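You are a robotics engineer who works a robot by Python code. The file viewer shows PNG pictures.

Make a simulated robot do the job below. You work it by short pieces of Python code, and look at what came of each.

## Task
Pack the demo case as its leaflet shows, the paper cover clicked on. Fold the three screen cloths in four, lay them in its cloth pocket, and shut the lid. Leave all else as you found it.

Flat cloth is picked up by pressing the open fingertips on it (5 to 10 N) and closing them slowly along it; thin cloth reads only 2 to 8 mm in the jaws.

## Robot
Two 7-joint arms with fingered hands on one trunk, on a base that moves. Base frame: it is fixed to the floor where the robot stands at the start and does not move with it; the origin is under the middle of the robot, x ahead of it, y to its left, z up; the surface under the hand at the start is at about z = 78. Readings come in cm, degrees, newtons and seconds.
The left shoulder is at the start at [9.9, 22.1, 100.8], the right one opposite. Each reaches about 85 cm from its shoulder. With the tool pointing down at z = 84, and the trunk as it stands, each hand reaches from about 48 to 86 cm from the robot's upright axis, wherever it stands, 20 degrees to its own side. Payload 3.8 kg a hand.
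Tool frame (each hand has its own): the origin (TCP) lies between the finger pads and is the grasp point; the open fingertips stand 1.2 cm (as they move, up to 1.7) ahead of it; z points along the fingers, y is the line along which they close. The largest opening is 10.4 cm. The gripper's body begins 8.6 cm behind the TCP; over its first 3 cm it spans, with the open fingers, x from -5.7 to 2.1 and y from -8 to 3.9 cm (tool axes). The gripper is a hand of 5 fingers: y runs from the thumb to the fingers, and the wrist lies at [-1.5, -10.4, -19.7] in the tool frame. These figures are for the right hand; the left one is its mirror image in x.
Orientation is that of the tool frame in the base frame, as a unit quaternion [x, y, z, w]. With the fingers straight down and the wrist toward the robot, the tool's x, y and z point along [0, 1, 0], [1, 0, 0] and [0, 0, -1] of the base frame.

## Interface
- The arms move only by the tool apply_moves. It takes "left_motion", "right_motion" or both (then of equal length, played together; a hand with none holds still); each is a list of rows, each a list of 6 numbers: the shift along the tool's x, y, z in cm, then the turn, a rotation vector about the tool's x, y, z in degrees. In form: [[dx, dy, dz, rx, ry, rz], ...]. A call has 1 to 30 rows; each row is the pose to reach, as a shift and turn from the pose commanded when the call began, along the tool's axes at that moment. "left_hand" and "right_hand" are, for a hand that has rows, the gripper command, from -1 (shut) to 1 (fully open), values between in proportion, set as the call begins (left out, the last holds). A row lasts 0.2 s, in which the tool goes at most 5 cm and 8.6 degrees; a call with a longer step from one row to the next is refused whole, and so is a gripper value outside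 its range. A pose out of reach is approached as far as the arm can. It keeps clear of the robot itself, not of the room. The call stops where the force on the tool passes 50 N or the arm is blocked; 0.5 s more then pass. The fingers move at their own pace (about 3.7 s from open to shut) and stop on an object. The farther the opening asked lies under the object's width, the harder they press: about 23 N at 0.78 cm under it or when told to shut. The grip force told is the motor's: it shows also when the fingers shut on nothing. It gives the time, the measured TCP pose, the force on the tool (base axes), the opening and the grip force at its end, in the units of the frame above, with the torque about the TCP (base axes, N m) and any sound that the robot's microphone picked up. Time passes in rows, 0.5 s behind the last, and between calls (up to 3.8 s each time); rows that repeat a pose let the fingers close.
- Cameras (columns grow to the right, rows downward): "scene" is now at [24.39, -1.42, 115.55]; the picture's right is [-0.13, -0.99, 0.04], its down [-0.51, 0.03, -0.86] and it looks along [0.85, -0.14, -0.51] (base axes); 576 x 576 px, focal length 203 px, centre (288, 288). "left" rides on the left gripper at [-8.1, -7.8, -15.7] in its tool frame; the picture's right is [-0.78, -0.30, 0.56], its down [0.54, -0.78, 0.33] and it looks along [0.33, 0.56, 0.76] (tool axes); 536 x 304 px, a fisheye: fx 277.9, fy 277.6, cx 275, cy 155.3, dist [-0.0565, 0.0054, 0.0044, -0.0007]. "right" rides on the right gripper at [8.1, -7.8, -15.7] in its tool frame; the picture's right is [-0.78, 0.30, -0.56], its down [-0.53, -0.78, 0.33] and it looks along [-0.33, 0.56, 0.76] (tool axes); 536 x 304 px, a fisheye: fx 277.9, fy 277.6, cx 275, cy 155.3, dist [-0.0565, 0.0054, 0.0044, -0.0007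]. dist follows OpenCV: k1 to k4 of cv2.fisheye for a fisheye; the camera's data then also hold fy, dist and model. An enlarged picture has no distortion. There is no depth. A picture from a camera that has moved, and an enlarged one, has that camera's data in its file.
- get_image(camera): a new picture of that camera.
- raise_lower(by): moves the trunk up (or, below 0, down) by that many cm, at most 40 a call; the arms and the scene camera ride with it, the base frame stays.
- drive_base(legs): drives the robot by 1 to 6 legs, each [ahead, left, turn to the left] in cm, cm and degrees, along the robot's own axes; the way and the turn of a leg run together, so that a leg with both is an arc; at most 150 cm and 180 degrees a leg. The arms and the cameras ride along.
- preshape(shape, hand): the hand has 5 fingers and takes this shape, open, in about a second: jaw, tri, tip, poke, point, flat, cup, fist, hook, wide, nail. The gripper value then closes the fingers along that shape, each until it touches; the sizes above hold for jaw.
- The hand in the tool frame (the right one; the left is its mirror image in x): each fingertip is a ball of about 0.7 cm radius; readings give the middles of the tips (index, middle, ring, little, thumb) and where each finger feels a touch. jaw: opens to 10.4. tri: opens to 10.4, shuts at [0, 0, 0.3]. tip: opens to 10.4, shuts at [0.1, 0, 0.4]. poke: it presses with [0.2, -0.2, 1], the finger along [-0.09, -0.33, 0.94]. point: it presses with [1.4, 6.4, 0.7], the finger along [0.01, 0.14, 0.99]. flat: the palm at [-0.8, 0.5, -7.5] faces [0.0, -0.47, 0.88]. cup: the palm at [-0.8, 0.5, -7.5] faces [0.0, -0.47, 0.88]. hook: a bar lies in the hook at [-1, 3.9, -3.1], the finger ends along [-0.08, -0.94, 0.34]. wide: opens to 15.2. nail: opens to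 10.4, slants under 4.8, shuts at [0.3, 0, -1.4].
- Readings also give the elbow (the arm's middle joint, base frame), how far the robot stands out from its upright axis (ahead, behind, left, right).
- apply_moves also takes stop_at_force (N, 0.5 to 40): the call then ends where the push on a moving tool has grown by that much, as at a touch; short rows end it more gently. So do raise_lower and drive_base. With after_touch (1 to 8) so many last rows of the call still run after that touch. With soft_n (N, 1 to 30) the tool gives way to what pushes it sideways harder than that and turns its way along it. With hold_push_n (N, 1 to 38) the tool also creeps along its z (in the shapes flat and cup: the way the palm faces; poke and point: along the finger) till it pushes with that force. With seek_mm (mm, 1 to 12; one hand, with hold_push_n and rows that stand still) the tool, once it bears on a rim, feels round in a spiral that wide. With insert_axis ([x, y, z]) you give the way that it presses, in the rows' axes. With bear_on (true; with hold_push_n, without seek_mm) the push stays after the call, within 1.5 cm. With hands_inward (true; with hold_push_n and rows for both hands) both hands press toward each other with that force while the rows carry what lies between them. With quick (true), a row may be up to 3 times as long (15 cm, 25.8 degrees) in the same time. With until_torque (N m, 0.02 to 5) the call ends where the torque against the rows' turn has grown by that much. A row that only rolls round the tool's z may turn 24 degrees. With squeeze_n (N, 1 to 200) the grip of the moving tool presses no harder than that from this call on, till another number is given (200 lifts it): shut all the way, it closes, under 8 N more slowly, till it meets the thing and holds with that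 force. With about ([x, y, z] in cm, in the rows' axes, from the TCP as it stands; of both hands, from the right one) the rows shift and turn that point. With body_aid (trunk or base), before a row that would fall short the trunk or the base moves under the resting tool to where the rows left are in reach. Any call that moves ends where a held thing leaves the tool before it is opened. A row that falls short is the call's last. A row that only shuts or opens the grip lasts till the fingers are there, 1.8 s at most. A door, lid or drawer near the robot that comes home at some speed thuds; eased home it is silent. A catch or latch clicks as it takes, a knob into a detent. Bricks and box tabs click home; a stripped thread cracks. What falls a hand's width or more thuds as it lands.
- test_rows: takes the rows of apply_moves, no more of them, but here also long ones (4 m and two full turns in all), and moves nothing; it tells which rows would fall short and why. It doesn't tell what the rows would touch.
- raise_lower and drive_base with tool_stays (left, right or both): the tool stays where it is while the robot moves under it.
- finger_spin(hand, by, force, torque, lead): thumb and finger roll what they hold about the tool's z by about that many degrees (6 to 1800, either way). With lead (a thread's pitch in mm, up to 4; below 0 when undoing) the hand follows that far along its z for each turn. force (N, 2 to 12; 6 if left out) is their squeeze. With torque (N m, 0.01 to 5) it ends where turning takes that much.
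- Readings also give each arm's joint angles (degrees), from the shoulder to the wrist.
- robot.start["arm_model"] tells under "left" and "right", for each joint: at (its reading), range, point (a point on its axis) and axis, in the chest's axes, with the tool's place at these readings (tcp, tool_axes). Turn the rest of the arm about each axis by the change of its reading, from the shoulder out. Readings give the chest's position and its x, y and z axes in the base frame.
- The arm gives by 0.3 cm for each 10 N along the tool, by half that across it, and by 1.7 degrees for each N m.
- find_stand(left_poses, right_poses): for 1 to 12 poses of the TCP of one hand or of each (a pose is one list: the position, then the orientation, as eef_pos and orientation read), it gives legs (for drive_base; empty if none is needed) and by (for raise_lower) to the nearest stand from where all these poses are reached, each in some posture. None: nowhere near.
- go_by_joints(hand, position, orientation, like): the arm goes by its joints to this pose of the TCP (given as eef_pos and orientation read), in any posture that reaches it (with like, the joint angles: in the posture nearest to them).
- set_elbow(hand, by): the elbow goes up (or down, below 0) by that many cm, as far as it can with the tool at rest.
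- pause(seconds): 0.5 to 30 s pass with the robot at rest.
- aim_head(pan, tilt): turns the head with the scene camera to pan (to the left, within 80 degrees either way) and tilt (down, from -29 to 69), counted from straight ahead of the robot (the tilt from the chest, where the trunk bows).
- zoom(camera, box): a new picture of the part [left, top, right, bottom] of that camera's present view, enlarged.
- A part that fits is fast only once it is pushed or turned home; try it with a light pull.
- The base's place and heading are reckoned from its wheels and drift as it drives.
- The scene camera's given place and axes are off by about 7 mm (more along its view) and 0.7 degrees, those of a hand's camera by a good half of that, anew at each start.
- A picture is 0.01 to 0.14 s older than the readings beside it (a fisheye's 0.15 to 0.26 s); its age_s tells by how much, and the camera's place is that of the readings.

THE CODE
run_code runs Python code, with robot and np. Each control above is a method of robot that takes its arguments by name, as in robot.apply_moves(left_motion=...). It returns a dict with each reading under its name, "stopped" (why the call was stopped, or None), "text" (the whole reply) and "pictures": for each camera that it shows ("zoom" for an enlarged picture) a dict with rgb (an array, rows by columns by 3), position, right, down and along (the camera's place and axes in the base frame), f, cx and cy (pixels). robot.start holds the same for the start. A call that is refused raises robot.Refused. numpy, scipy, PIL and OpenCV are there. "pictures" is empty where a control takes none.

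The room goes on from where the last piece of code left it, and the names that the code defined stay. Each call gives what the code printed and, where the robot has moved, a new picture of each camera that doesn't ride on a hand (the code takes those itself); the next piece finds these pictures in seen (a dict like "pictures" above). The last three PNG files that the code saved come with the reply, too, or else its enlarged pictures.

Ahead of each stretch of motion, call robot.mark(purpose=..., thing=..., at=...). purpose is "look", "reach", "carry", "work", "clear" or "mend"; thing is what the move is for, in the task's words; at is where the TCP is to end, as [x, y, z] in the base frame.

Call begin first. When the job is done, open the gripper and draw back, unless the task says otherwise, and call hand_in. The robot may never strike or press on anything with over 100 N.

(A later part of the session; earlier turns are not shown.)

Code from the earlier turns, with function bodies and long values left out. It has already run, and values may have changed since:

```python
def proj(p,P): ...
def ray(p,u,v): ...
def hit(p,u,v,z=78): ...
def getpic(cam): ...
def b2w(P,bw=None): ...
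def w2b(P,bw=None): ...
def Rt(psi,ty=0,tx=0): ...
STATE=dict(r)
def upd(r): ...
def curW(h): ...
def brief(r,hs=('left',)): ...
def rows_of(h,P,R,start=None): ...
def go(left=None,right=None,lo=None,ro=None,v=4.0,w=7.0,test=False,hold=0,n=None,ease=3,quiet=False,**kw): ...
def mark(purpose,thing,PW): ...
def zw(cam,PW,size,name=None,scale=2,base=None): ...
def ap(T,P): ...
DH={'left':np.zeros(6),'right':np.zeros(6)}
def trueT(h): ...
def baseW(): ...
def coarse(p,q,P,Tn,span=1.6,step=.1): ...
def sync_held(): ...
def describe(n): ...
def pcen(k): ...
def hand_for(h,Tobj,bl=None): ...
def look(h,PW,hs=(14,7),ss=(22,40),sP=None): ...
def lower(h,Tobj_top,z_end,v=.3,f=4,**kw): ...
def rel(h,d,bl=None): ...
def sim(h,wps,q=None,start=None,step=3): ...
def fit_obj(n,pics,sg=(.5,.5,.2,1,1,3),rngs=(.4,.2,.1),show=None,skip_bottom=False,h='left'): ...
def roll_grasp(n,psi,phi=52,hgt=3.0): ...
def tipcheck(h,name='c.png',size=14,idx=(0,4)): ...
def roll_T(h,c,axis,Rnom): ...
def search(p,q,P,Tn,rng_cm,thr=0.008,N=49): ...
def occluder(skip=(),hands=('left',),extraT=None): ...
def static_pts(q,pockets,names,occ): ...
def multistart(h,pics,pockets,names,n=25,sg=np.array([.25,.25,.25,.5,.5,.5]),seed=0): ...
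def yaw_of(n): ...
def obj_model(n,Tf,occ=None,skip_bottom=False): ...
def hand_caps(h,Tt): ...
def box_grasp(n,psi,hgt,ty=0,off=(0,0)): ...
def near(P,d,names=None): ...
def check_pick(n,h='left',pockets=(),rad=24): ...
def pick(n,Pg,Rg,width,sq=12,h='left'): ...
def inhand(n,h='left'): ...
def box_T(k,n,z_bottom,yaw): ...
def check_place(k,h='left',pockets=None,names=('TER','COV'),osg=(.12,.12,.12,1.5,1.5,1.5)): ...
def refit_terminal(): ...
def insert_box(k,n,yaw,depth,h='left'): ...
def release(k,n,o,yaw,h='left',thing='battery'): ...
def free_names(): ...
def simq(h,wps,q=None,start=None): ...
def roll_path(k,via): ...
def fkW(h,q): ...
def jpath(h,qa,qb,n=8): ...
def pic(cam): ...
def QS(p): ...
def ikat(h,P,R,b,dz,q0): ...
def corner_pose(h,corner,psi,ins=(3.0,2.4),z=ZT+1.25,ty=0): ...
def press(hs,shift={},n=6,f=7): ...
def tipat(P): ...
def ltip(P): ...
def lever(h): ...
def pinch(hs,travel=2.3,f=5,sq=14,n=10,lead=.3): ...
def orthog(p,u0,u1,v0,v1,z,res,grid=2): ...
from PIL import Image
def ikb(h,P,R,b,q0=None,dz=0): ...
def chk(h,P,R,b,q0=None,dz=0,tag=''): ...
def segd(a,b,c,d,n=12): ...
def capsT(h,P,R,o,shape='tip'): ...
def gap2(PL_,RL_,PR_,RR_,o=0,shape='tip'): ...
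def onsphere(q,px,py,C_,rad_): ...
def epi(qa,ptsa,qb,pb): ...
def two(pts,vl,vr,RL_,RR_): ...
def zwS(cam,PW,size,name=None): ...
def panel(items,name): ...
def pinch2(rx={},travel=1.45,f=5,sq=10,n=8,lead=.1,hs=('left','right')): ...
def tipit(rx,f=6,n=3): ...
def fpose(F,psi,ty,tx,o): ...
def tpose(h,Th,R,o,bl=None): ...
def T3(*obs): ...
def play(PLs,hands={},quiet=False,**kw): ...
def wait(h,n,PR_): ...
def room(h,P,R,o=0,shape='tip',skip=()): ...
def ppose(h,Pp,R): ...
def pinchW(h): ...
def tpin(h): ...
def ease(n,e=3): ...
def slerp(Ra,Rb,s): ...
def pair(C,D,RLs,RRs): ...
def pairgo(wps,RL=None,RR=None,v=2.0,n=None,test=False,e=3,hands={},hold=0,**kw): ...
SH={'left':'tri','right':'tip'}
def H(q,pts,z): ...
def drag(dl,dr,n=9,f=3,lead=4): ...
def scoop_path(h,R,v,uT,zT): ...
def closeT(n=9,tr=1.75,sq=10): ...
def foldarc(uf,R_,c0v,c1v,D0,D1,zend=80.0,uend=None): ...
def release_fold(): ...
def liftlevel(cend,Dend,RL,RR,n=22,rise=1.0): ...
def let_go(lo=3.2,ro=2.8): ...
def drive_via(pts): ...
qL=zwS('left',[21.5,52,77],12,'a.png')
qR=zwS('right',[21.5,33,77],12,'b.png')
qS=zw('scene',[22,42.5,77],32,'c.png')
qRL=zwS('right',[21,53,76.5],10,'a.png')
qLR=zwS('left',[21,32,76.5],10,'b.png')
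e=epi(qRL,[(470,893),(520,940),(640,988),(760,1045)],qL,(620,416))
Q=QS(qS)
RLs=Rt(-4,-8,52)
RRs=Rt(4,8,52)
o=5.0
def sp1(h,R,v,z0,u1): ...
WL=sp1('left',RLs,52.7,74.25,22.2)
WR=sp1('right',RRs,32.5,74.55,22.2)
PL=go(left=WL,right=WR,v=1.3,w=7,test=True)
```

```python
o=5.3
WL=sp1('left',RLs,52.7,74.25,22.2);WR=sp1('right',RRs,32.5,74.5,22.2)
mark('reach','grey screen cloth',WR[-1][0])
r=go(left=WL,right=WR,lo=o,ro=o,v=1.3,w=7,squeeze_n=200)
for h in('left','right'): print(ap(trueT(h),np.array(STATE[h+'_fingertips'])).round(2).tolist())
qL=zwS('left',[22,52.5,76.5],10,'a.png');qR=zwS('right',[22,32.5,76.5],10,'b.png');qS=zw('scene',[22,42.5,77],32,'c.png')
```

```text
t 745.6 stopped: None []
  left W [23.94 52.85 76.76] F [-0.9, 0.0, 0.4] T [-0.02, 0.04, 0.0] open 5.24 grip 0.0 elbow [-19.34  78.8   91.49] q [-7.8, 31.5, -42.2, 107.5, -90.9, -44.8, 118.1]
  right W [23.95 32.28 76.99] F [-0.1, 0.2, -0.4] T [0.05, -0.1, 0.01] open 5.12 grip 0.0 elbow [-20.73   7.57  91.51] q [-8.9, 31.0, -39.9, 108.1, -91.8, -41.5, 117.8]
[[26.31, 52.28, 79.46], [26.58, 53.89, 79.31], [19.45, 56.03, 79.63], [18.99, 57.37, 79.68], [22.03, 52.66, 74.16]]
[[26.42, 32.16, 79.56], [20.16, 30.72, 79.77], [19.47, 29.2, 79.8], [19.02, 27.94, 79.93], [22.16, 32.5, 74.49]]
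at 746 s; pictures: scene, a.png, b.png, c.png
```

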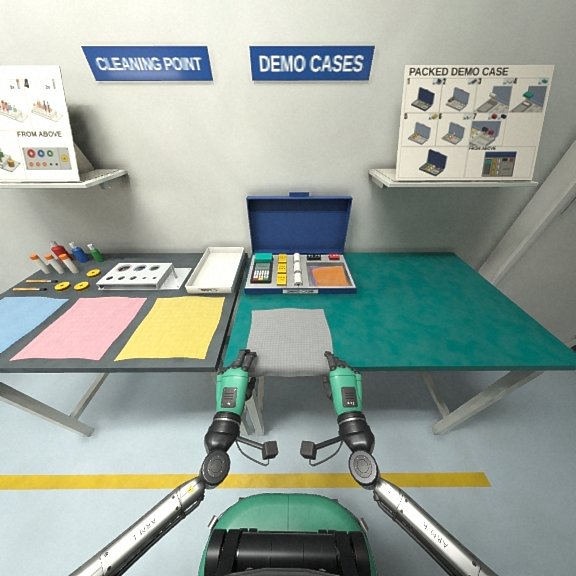

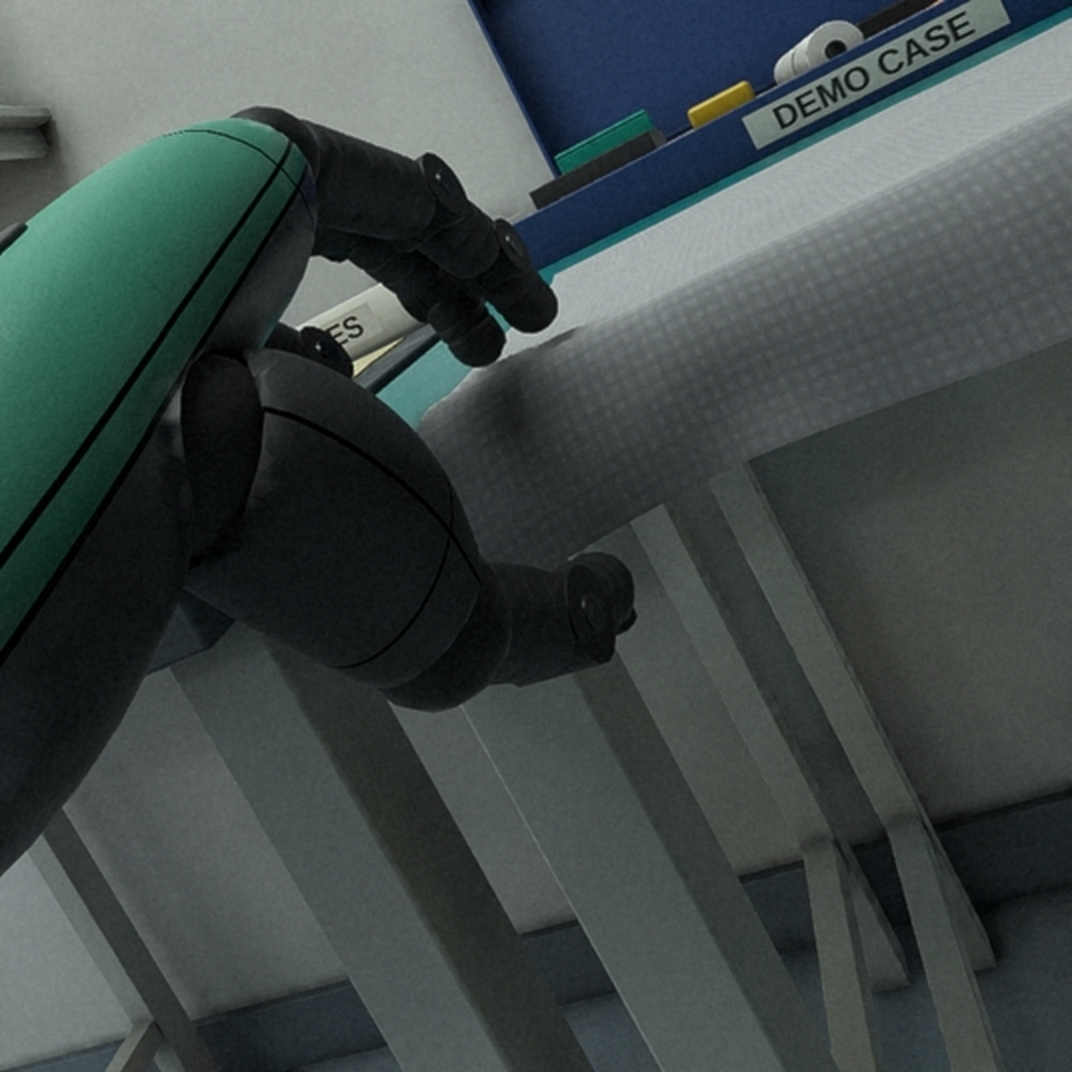

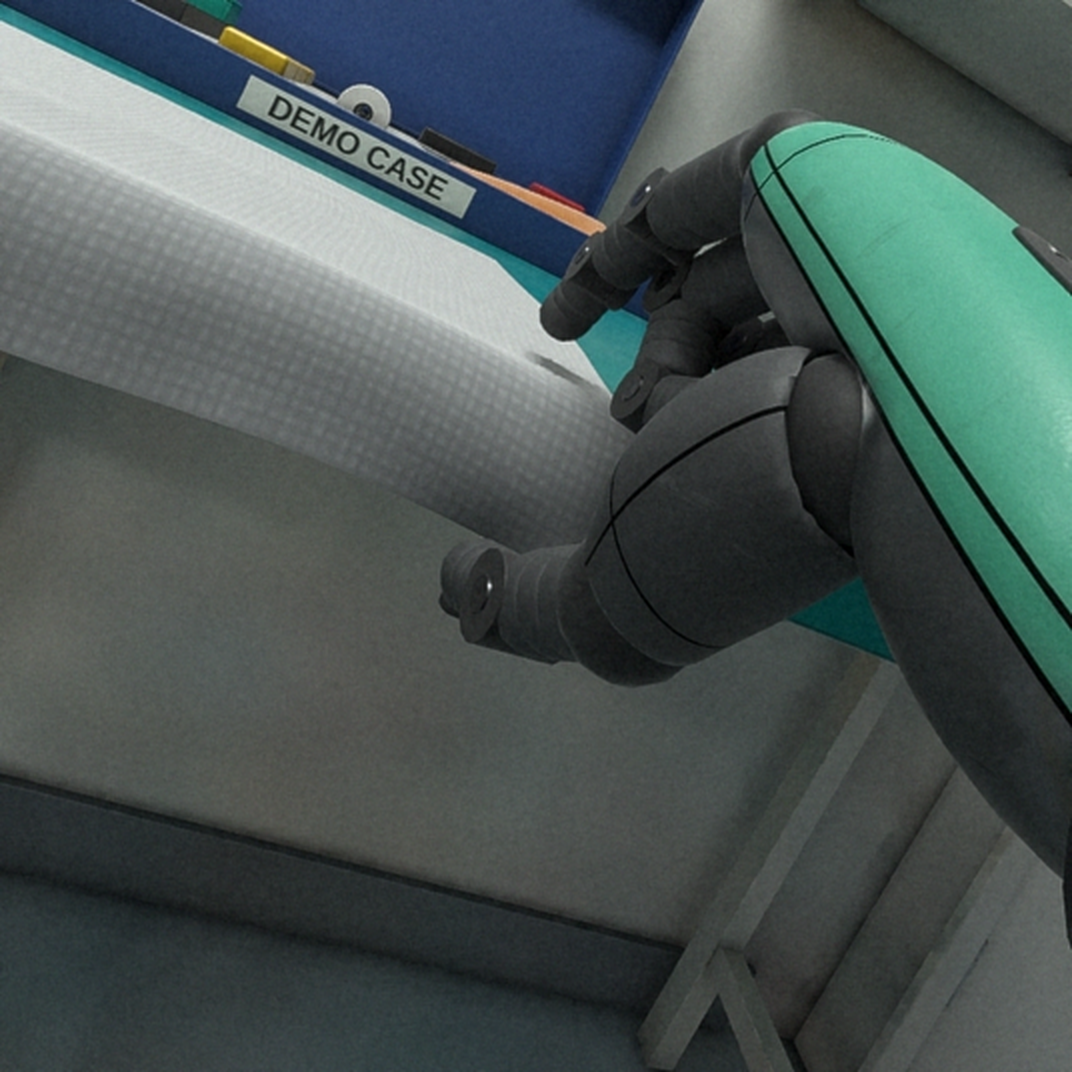

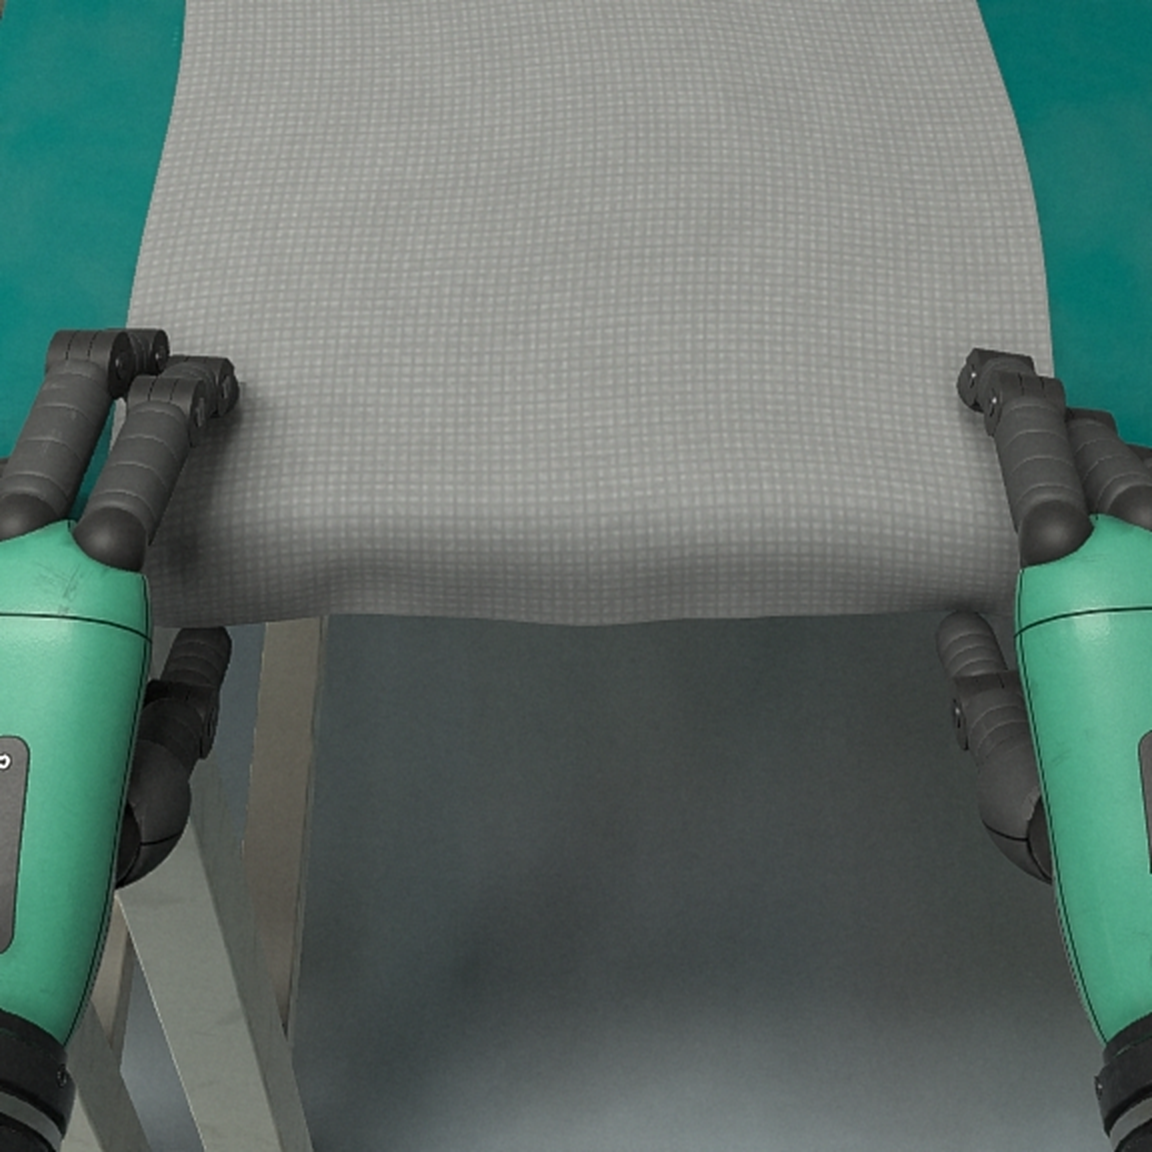

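```python
T3((qL,604,582),(qS,205,653));T3((qR,470,570),(qS,962,640))
for qa,pts,pb in((qL,[(540,575),(590,548),(660,505),(750,461),(1072,340)],(205,627)),(qR,[(540,560),(480,533),(400,492),(200,418),(0,354)],(962,611))):
    e=epi(qa,pts,qS,pb);print(e[0],b2w(e[1]).round(2),e[2])
for h,q in(('left',qL),('right',qR)):
    T_=ap(trueT(h),np.array(STATE[h+'_fingertips']))[4];print(proj(q,w2b(T_))*2,proj(QS(qS),T_)*2,b2w(q['position']))
```

```text
[21.49 52.1  74.23] [0.15 0.15]
[21.61 32.67 74.32] [0.35 0.35]
0.0076481861995246455 [21.84 52.23 74.83] [580.  553.4]
0.021767452513125878 [21.95 32.33 74.98] [513.   547.85]
[577.54 583.46] [195.04 646.17] [ 6.34 46.47 81.49]
[493.01 559.77] [973.7  633.52] [ 6.34 38.69 81.72]
at 746 s; pictures: none, as the robot has not moved
```

```python
def hitu(q,px,py,u,W=False):
    o_=q['position'];d=ray(q,px/2,py/2)
    if not W: d=b2w(o_+d)-b2w(o_);o_=b2w(o_)
    return o_+d*(u-o_[0])/d[0]
print('table bottom',hitu(qR,792,622,23.35),hitu(qR,888,659,23.35))
Q=QS(qS);print(Q['position'])
for u in(21.5,22,22.5,23):
    print(u,'L',hitu(qL,580,553,u).round(2),hitu(qL,750,461,u).round(2),'S',hitu(Q,205,627,u,True).round(2),hitu(Q,330,614,u,True).round(2),'| R',hitu(qR,513,548,u).round(2),hitu(qR,200,418,u).round(2),'S',hitu(Q,962,611,u,True).round(2),hitu(Q,580,626,u,True).round(2))
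qa=zwS('left',[22,33,75.5],6,'a.png');qb=zwS('right',[22,52,75.5],6,'b.png')
for c in('left','right'): Image.fromarray(getpic(c)['rgb']).resize((1072,608)).save('/tmp/%s.png'%c)
im=Image.new('RGB',(1072,1216));im.paste(Image.open('/tmp/left.png'),(0,0));im.paste(Image.open('/tmp/right.png'),(0,608));im.save('c.png')
```

```text
table bottom [23.35 24.34 75.22] [23.35 21.26 75.27]
[ -4.46  42.85 129.93]
21.5 L [21.5  52.1  74.98] [21.5  48.29 75.46] S [21.5  52.1  76.29] [21.5  48.91 76.96] | R [21.5  32.5  75.17] [21.5  38.98 75.29] S [21.5  33.19 77.05] [21.5  42.69 76.31]
22 L [22.   52.29 74.76] [22.   48.35 75.26] S [22.   52.27 75.26] [22.   49.03 75.94] | R [22.   32.3  74.95] [22.   38.99 75.08] S [22.   33.   76.03] [22.   42.68 75.27]
22.5 L [22.5  52.47 74.55] [22.5  48.41 75.06] S [22.5  52.45 74.23] [22.5  49.14 74.92] | R [22.5  32.09 74.74] [22.5  39.   74.86] S [22.5  32.82 75.01] [22.5  42.68 74.24]
23 L [23.   52.66 74.34] [23.   48.47 74.86] S [23.   52.63 73.2 ] [23.   49.26 73.9 ] | R [23.   31.89 74.52] [23.   39.01 74.65] S [23.   32.63 73.99] [23.   42.68 73.21]
at 746 s; pictures: left.png, right.png, c.png
```

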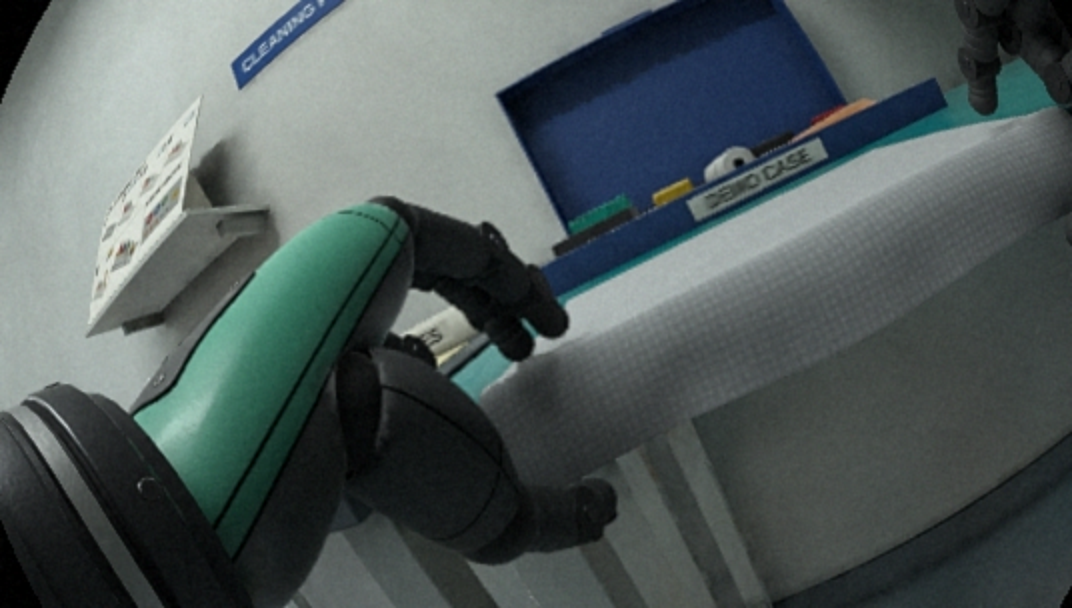

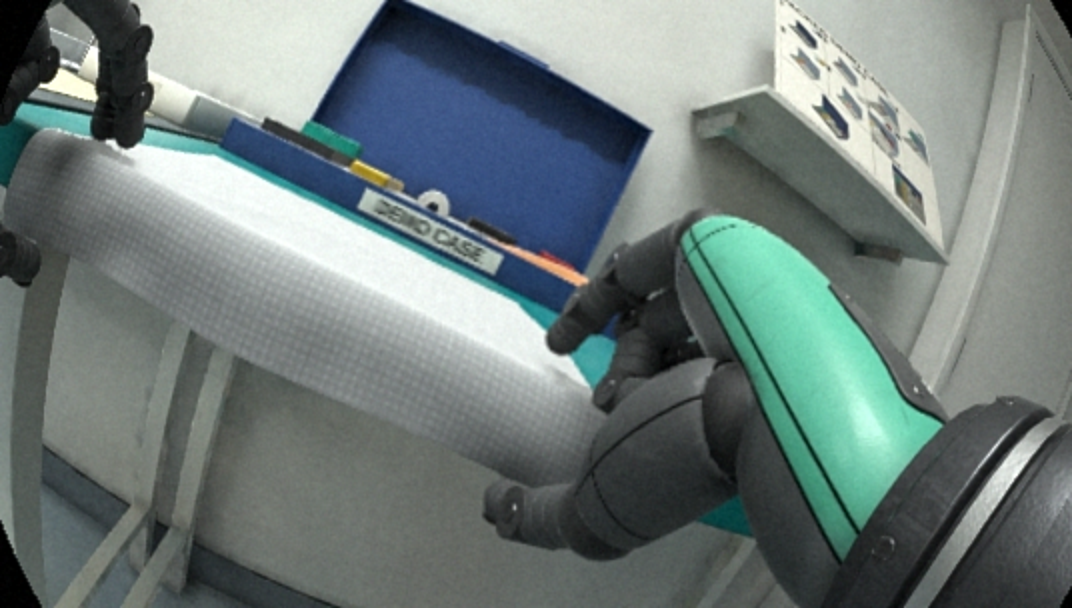

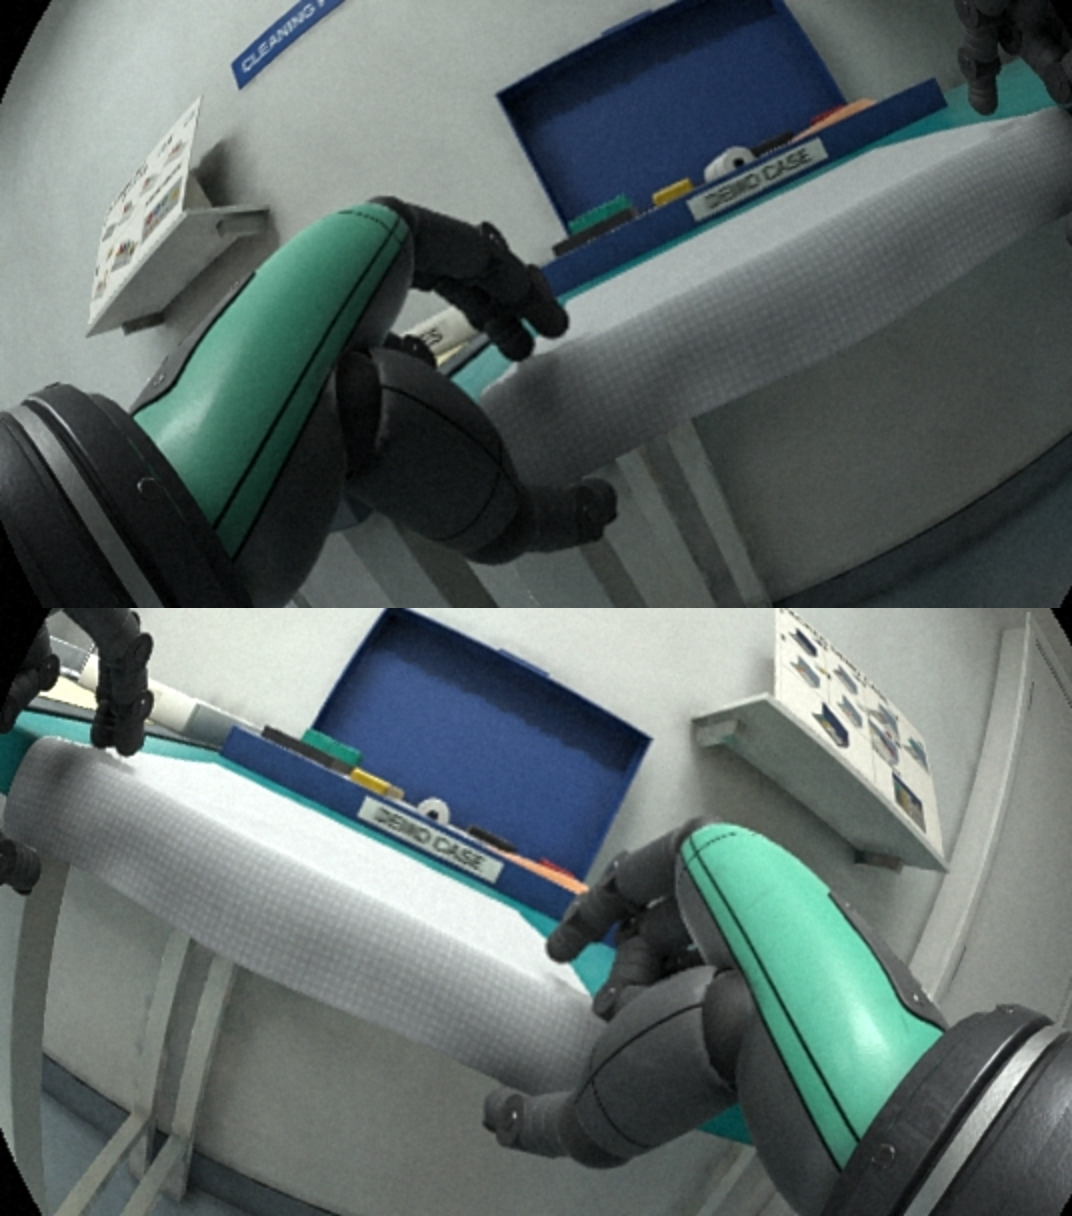

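```python
mark('mend','grey screen cloth',curW('right')[0])
W_={}
for h,dz in(('left',0),('right',-.3)):
    p,R=curW(h);W_[h]=[(p+[-1.3,0,dz+.03],R)]
r=go(left=W_['left'],right=W_['right'],v=.7,ease=1)
s=np.concatenate([np.zeros(3),ease(5,2)]);A={}
for h,d in(('left',[1.3,0,0]),('right',[1.2,0,0])):
    p,R=curW(h);A[h+'_motion']=rows_of(h,[p+np.array(d)*k for k in s],[R]*len(s))
try:
    r=upd(robot.apply_moves(**A,hold_push_n=2.5,insert_axis=[0,-.79,.62]));brief(r,('left','right'))
except robot.Refused as e: print('refused',e)
for h in('left','right'): print(ap(trueT(h),np.array(STATE[h+'_fingertips'])).round(2).tolist())
qL=zwS('left',[22,52.5,76.5],10,'a.png');qR=zwS('right',[22,32.5,76.5],10,'b.png');qS=zw('scene',[30,42.5,77],36,'c.png')
```

```text
t 746.5 stopped: None []
  left W [22.63 52.85 76.75] F [-0.5, 0.0, 0.5] T [-0.02, 0.05, 0.01] open 5.24 grip 0.0 elbow [-20.06  79.22  91.9 ] q [-9.6, 32.4, -42.6, 108.9, -92.0, -45.9, 118.5]
  right W [22.65 32.31 76.71] F [0.2, 0.3, -0.3] T [0.04, -0.07, 0.02] open 5.12 grip 0.0 elbow [-21.35   7.22  91.8 ] q [-10.5, 31.8, -40.6, 108.8, -93.4, -42.8, 119.0]
t 748.7 stopped: None [('right_touch', [[-0.11, 3.03, 0.81], None, None, None, None])]
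  left W [23.89 52.84 76.45] F [-2.6, -0.1, 3.1] T [0.03, -0.05, 0.02] open 5.3 grip 0.0 elbow [-19.29  78.68  91.5 ] q [-7.6, 31.3, -42.5, 106.7, -91.9, -45.1, 119.1]
  right W [23.77 32.36 76.11] F [-1.6, -0.6, 2.0] T [0.09, -0.2, -0.02] open 5.36 grip 0.0 elbow [-20.48   7.79  91.42] q [-8.3, 30.6, -40.9, 105.9, -93.8, -42.3, 120.2]
[[26.24, 52.27, 79.16], [26.41, 53.97, 79.0], [19.38, 56.03, 79.31], [18.92, 57.36, 79.35], [21.99, 52.66, 73.84]]
[[26.36, 32.14, 78.94], [19.97, 30.79, 78.88], [19.29, 29.27, 78.9], [18.84, 28.01, 79.04], [21.95, 32.45, 73.55]]
at 749 s; pictures: scene, a.png, b.png, c.png
```

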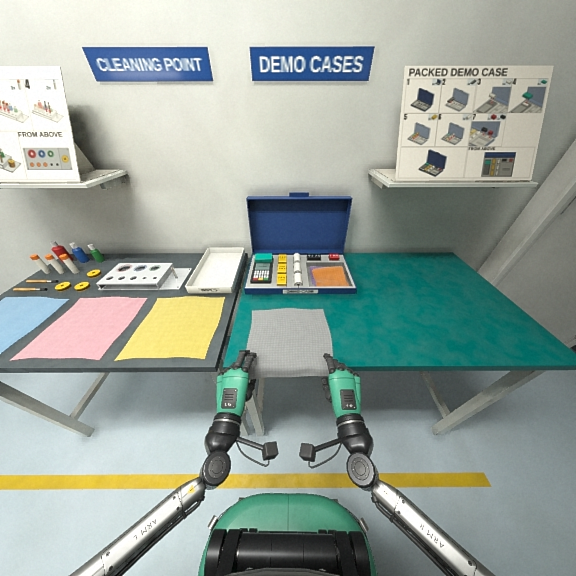

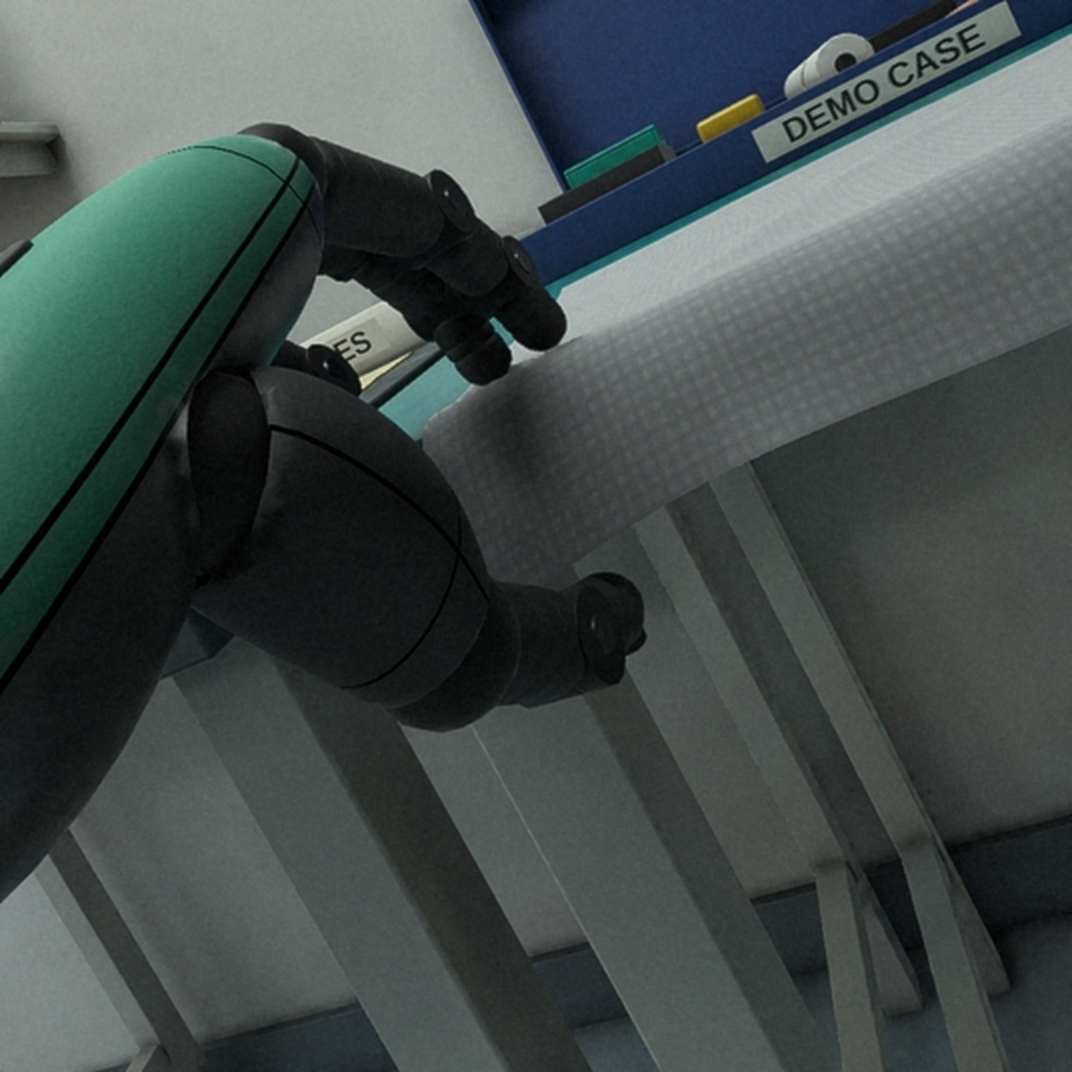

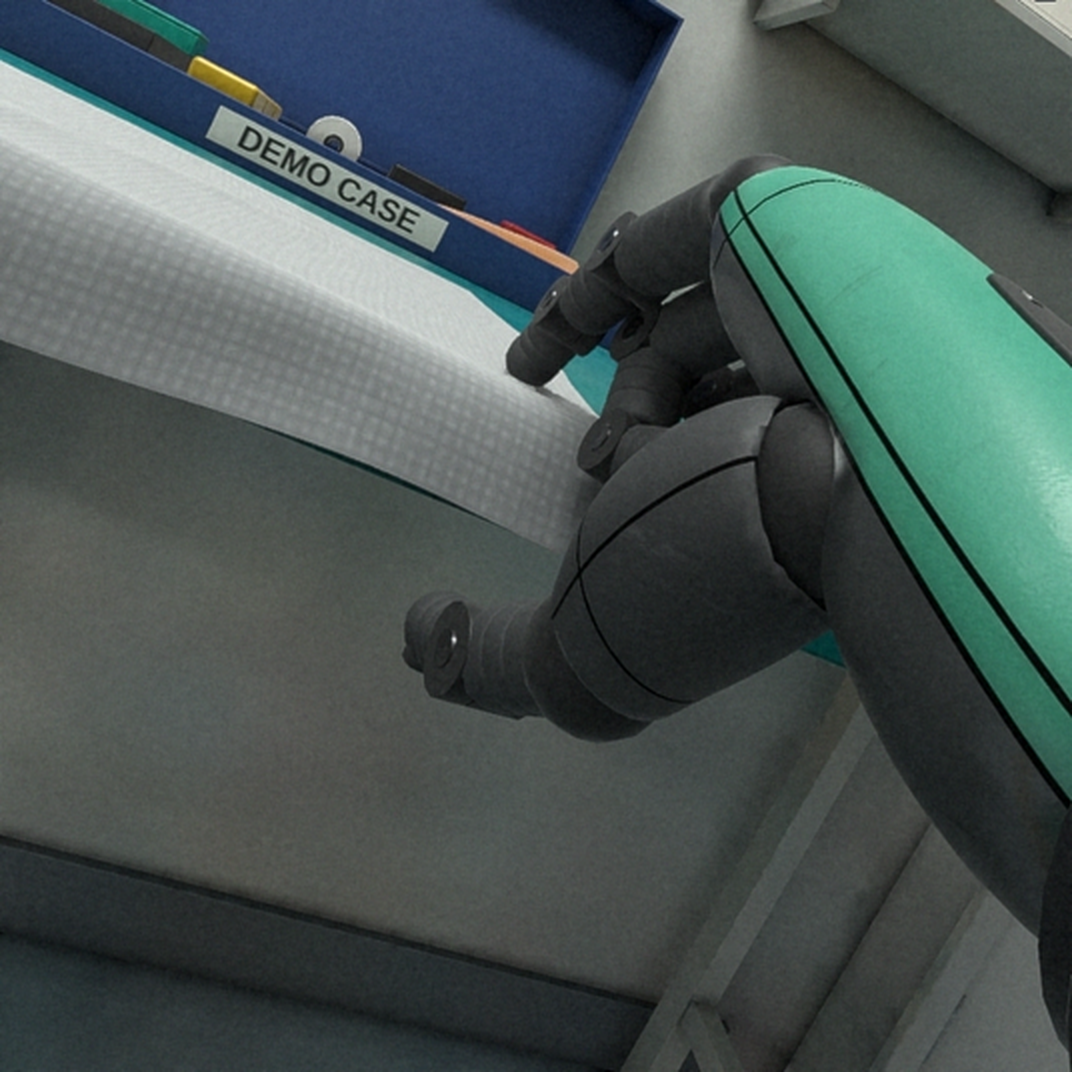

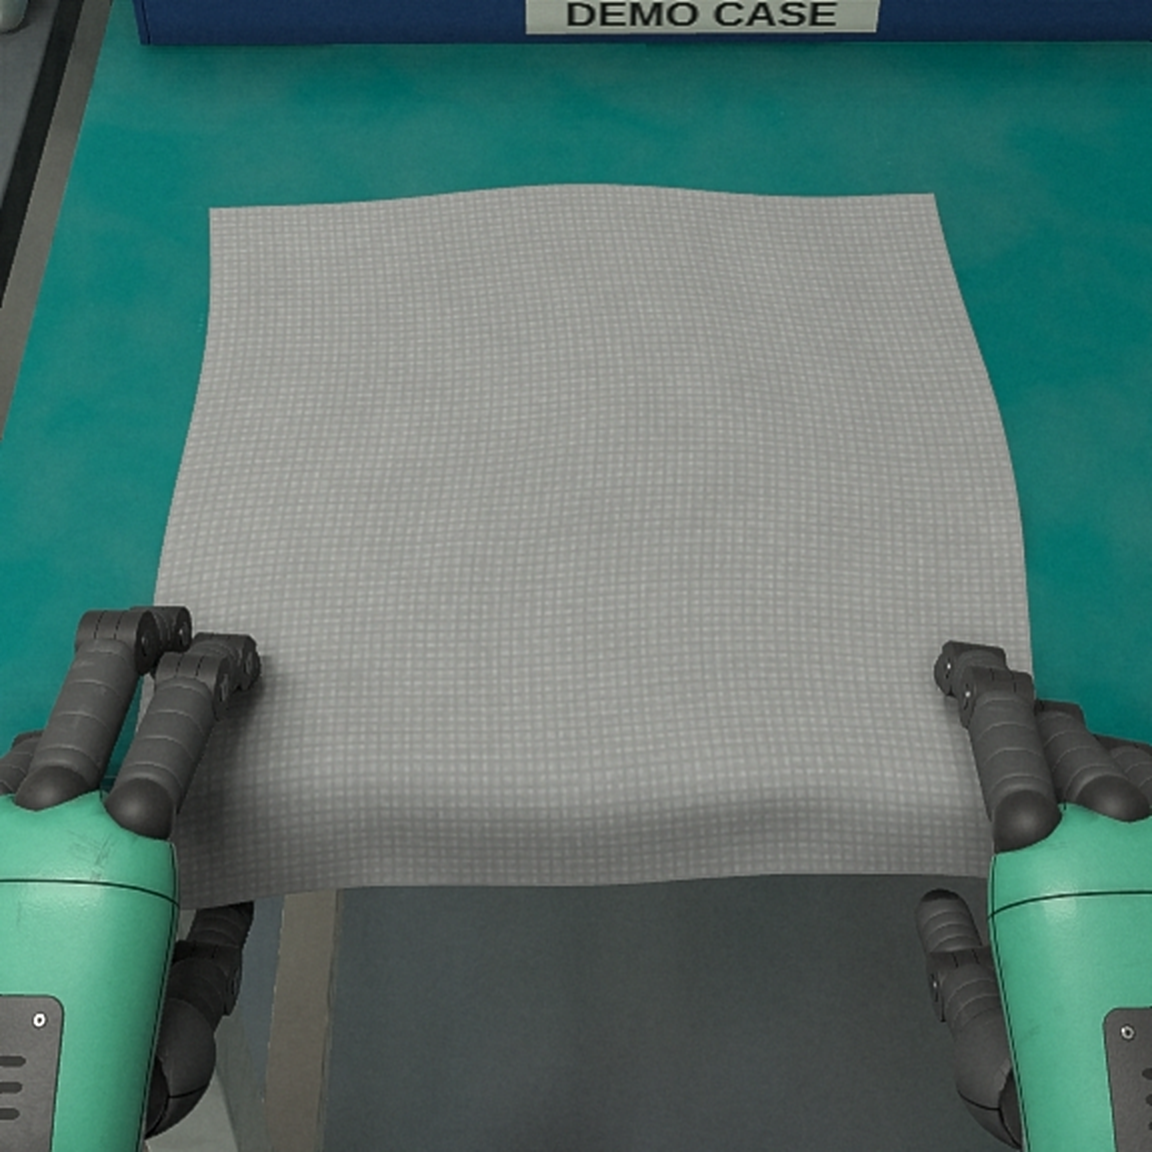

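```python
Q=QS(qS)
for u in(21,21.5,22,22.5):
    print(u,'L',hitu(qL,570,564,u).round(2),hitu(qL,750,461,u).round(2),'S',hitu(Q,225,905,u,True).round(2),hitu(Q,340,889,u,True).round(2),'| R',hitu(qR,470,511,u).round(2),hitu(qR,200,408,u).round(2),'S',hitu(Q,945,876,u,True).round(2),hitu(Q,580,885,u,True).round(2))
H(qS,[(209,208),(934,193),(580,184)],78.2)
```

```text
21 L [21.   52.21 75.16] [21.   48.26 75.72] S [21.   52.15 76.02] [21.   49.05 76.9 ] | R [21.   33.7  75.96] [21.   38.87 75.78] S [21.   33.32 77.53] [21.   42.78 77.09]
21.5 L [21.5  52.41 74.96] [21.5  48.32 75.54] S [21.5  52.33 74.97] [21.5  49.17 75.86] | R [21.5  33.53 75.8 ] [21.5  38.88 75.61] S [21.5  33.14 76.51] [21.5  42.78 76.05]
22 L [22.   52.6  74.75] [22.   48.38 75.36] S [22.   52.51 73.91] [22.   49.29 74.82] | R [22.   33.36 75.64] [22.   38.88 75.44] S [22.   32.95 75.49] [22.   42.78 75.02]
22.5 L [22.5  52.8  74.55] [22.5  48.44 75.18] S [22.5  52.69 72.86] [22.5  49.41 73.79] | R [22.5  33.18 75.47] [22.5  38.89 75.28] S [22.5  32.77 74.46] [22.5  42.78 73.99]
(209, 208) [44.03 55.4  78.2 ]
(934, 193) [44.67 30.53 78.2 ]
(580, 184) [45.13 42.71 78.2 ]
at 749 s; pictures: none, as the robot has not moved
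```

```python
o=5.3
def arc(h,R,v,pts): return [tpose(h,[a,v,b],R,o,.3) for a,b in pts[:-1]]+[tpose(h,[pts[-1][0],v,pts[-1][1]],R,o)]
WL=arc('left',RLs,52.7,[(22.45,73.95),(22.15,74.7),(21.45,75.8),(21.1,77.0),(21.15,78.3)])
WR=arc('right',RRs,32.5,[(22.45,74.3),(22.35,75.2),(21.85,76.2),(21.55,77.3),(21.6,78.3)])
mark('reach','grey screen cloth',WR[-1][0])
r=go(left=WL,right=WR,v=.55,ease=1)
for h in('left','right'): print(ap(trueT(h),np.array(STATE[h+'_fingertips'])).round(2).tolist())
qL=zwS('left',[22,52.5,79],10,'a.png');qR=zwS('right',[22,32.5,79],10,'b.png');qS=zw('scene',[30,42.5,77],36,'c.png')
```

```text
t 751.1 stopped: None []
  left W [23.05 52.88 80.74] F [-0.6, -0.1, 0.3] T [-0.01, 0.03, 0.01] open 5.24 grip 0.0 elbow [-20.64  79.7   92.32] q [-11.3, 33.4, -39.8, 116.8, -85.6, -44.4, 109.4]
  right W [23.46 32.26 80.73] F [-0.2, 0.3, -0.5] T [0.06, -0.1, -0.01] open 5.28 grip 0.0 elbow [-21.71   6.71  92.19] q [-11.7, 32.7, -37.4, 116.4, -85.5, -40.2, 109.7]
[[25.4, 52.29, 83.44], [25.58, 54.02, 83.25], [18.53, 56.03, 83.63], [18.07, 57.37, 83.69], [21.15, 52.72, 78.13]]
[[25.95, 32.11, 83.3], [19.68, 30.67, 83.51], [19.01, 29.13, 83.53], [18.57, 27.87, 83.67], [21.63, 32.35, 78.18]]
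at 751 s; pictures: scene, a.png, b.png, c.png
```

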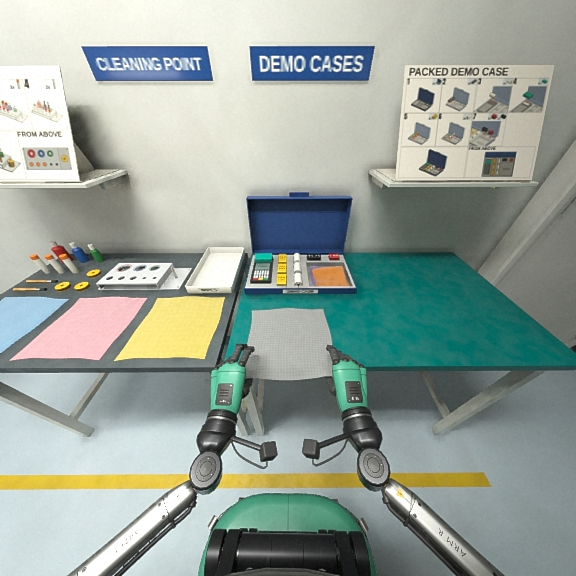

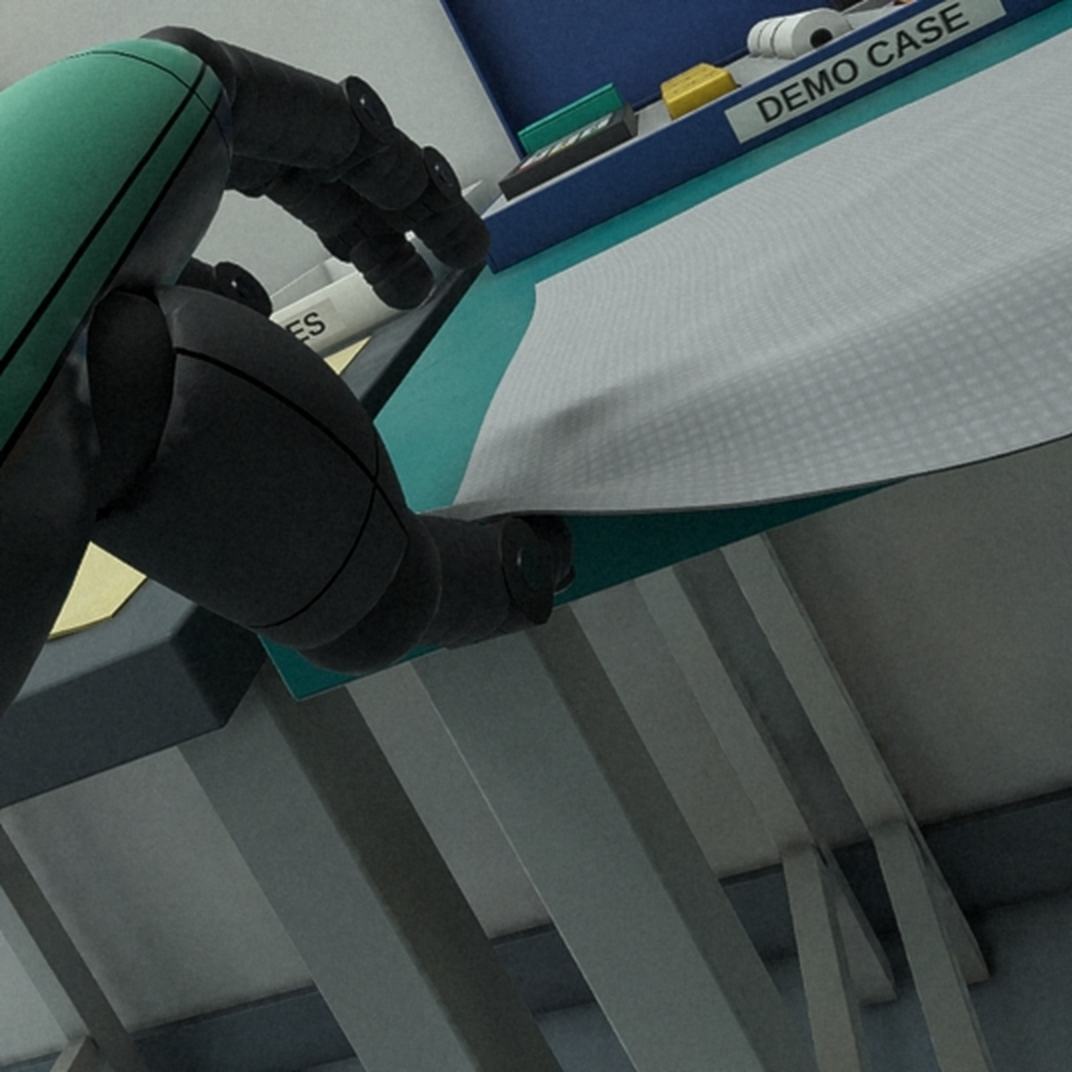

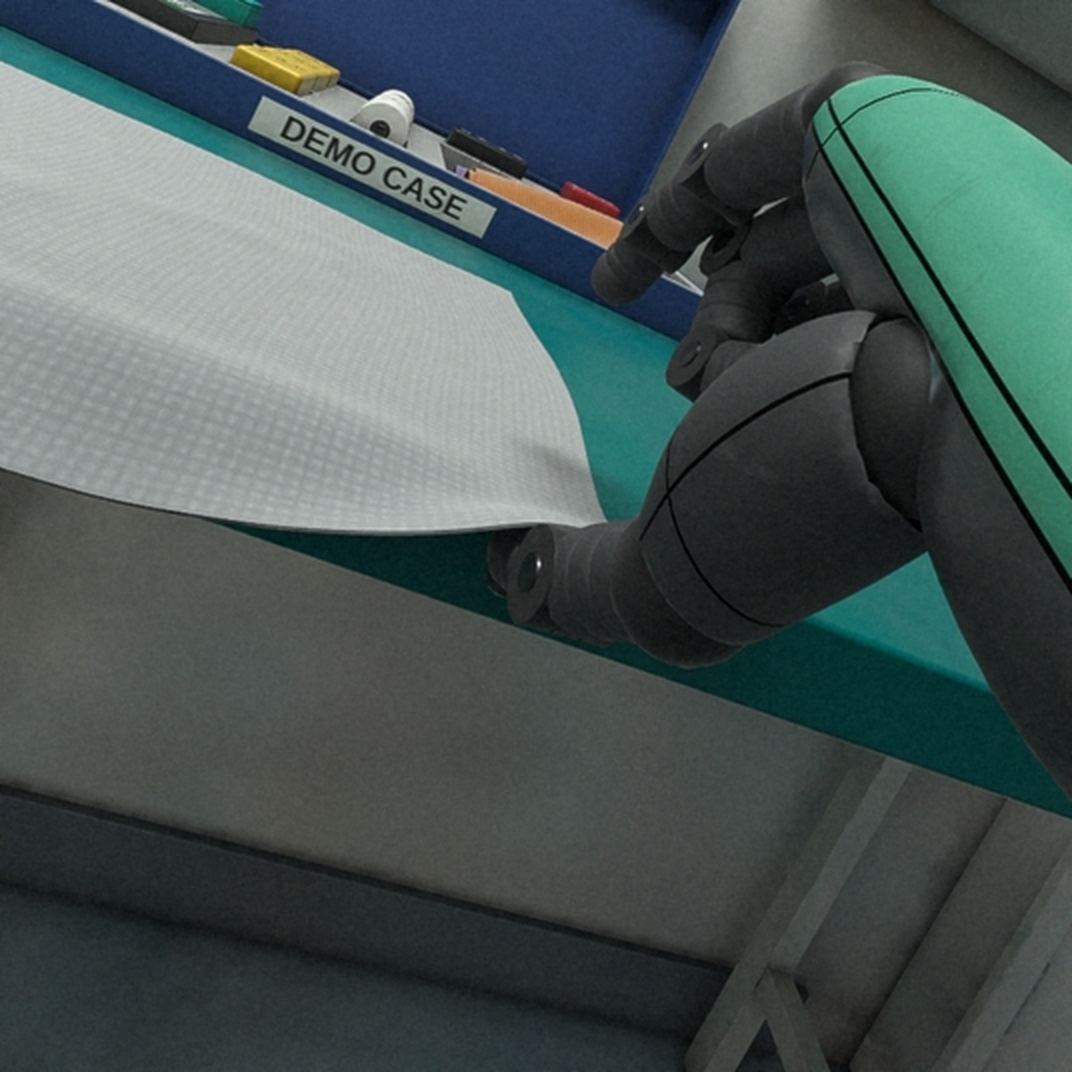

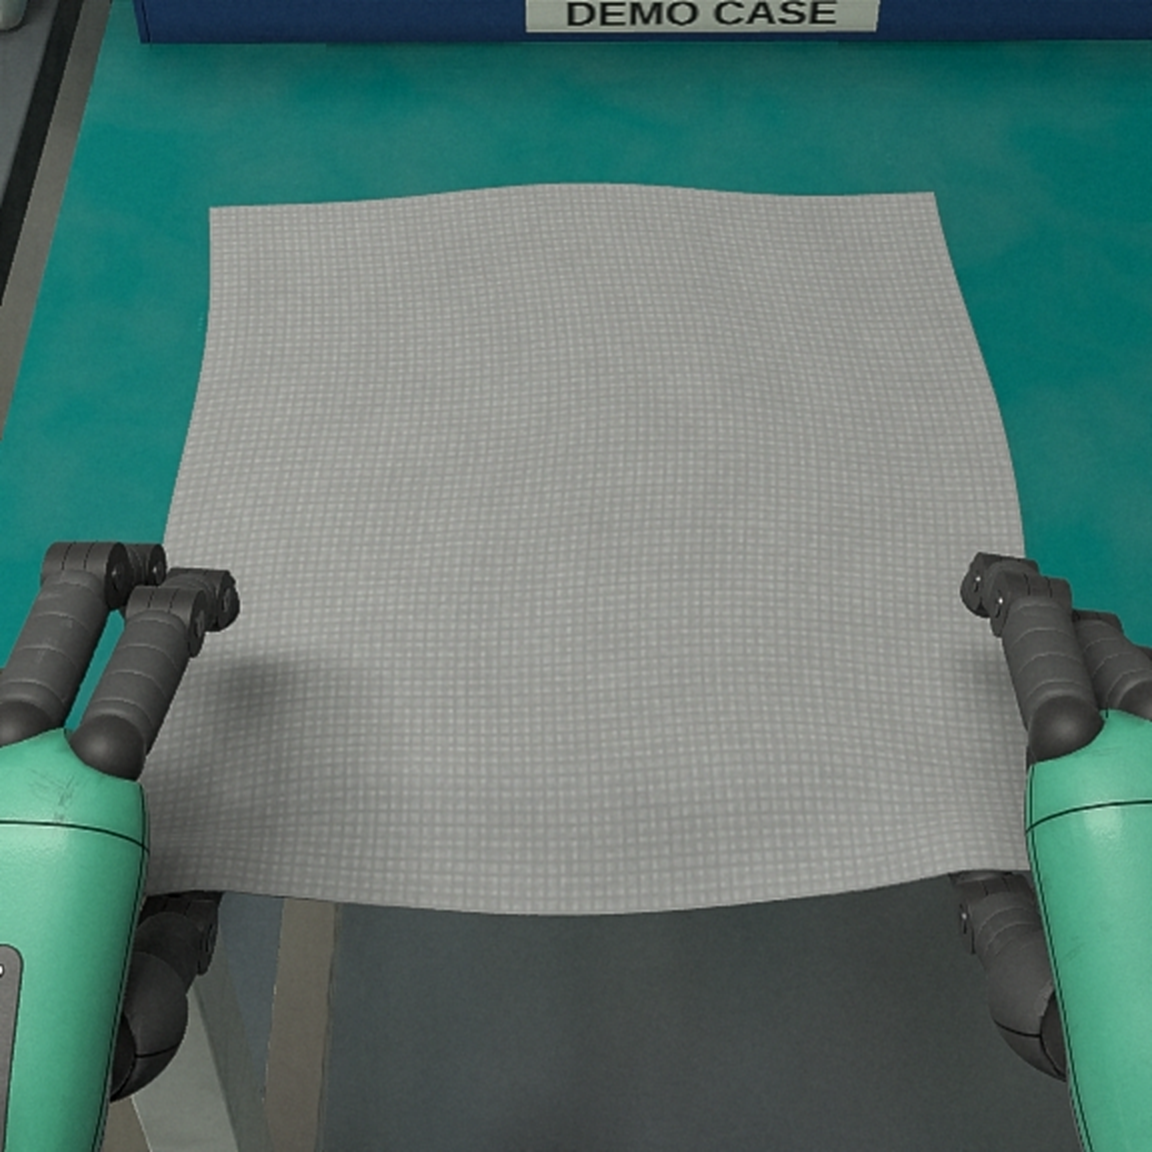

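```python
H(qS,[(200,890),(970,870)],79.6)
PINCH={'left':np.array([-.03,-.25,.45]),'right':np.array([0,-.13,.38])}
mark('reach','grey screen cloth',curW('right')[0]+[-1.4,0,-1.8])
closeT(n=11,tr=2.3,sq=10)
qL=zwS('left',[22,52.5,79],8,'a.png');qR=zwS('right',[22,32.5,79],8,'b.png');qS=zw('scene',[30,42.5,77],36,'c.png')
```

```text
(200, 890) [19.69 52.2  79.6 ]
(970, 870) [20.15 33.07 79.6 ]
t 753.9 stopped: None []
  left W [21.68 52.71 79.04] F [-0.9, 0.1, 0.7] T [-0.02, 0.06, -0.01] open 0.0 grip 8.5 elbow [-21.07  79.63  92.41] q [-12.2, 33.4, -41.5, 114.5, -90.0, -46.1, 113.7]
  right W [22.05 32.34 78.89] F [0.0, 0.2, -0.4] T [0.04, -0.08, 0.02] open 0.0 grip 10.1 elbow [-22.16   6.63  92.42] q [-12.7, 33.1, -39.2, 114.1, -90.5, -42.0, 114.8]
[[-0.91, 0.16, 0.42], [0.8, 0.26, 0.58], [0.01, -0.83, 0.5]] [21.98 52.66 78.87]
[[0.07, 0.54, 0.52], [-0.91, -0.36, -4.85], [0.04, -0.61, 0.44]] [22.37 32.4  78.86]
at 754 s; pictures: scene, a.png, b.png, c.png
```

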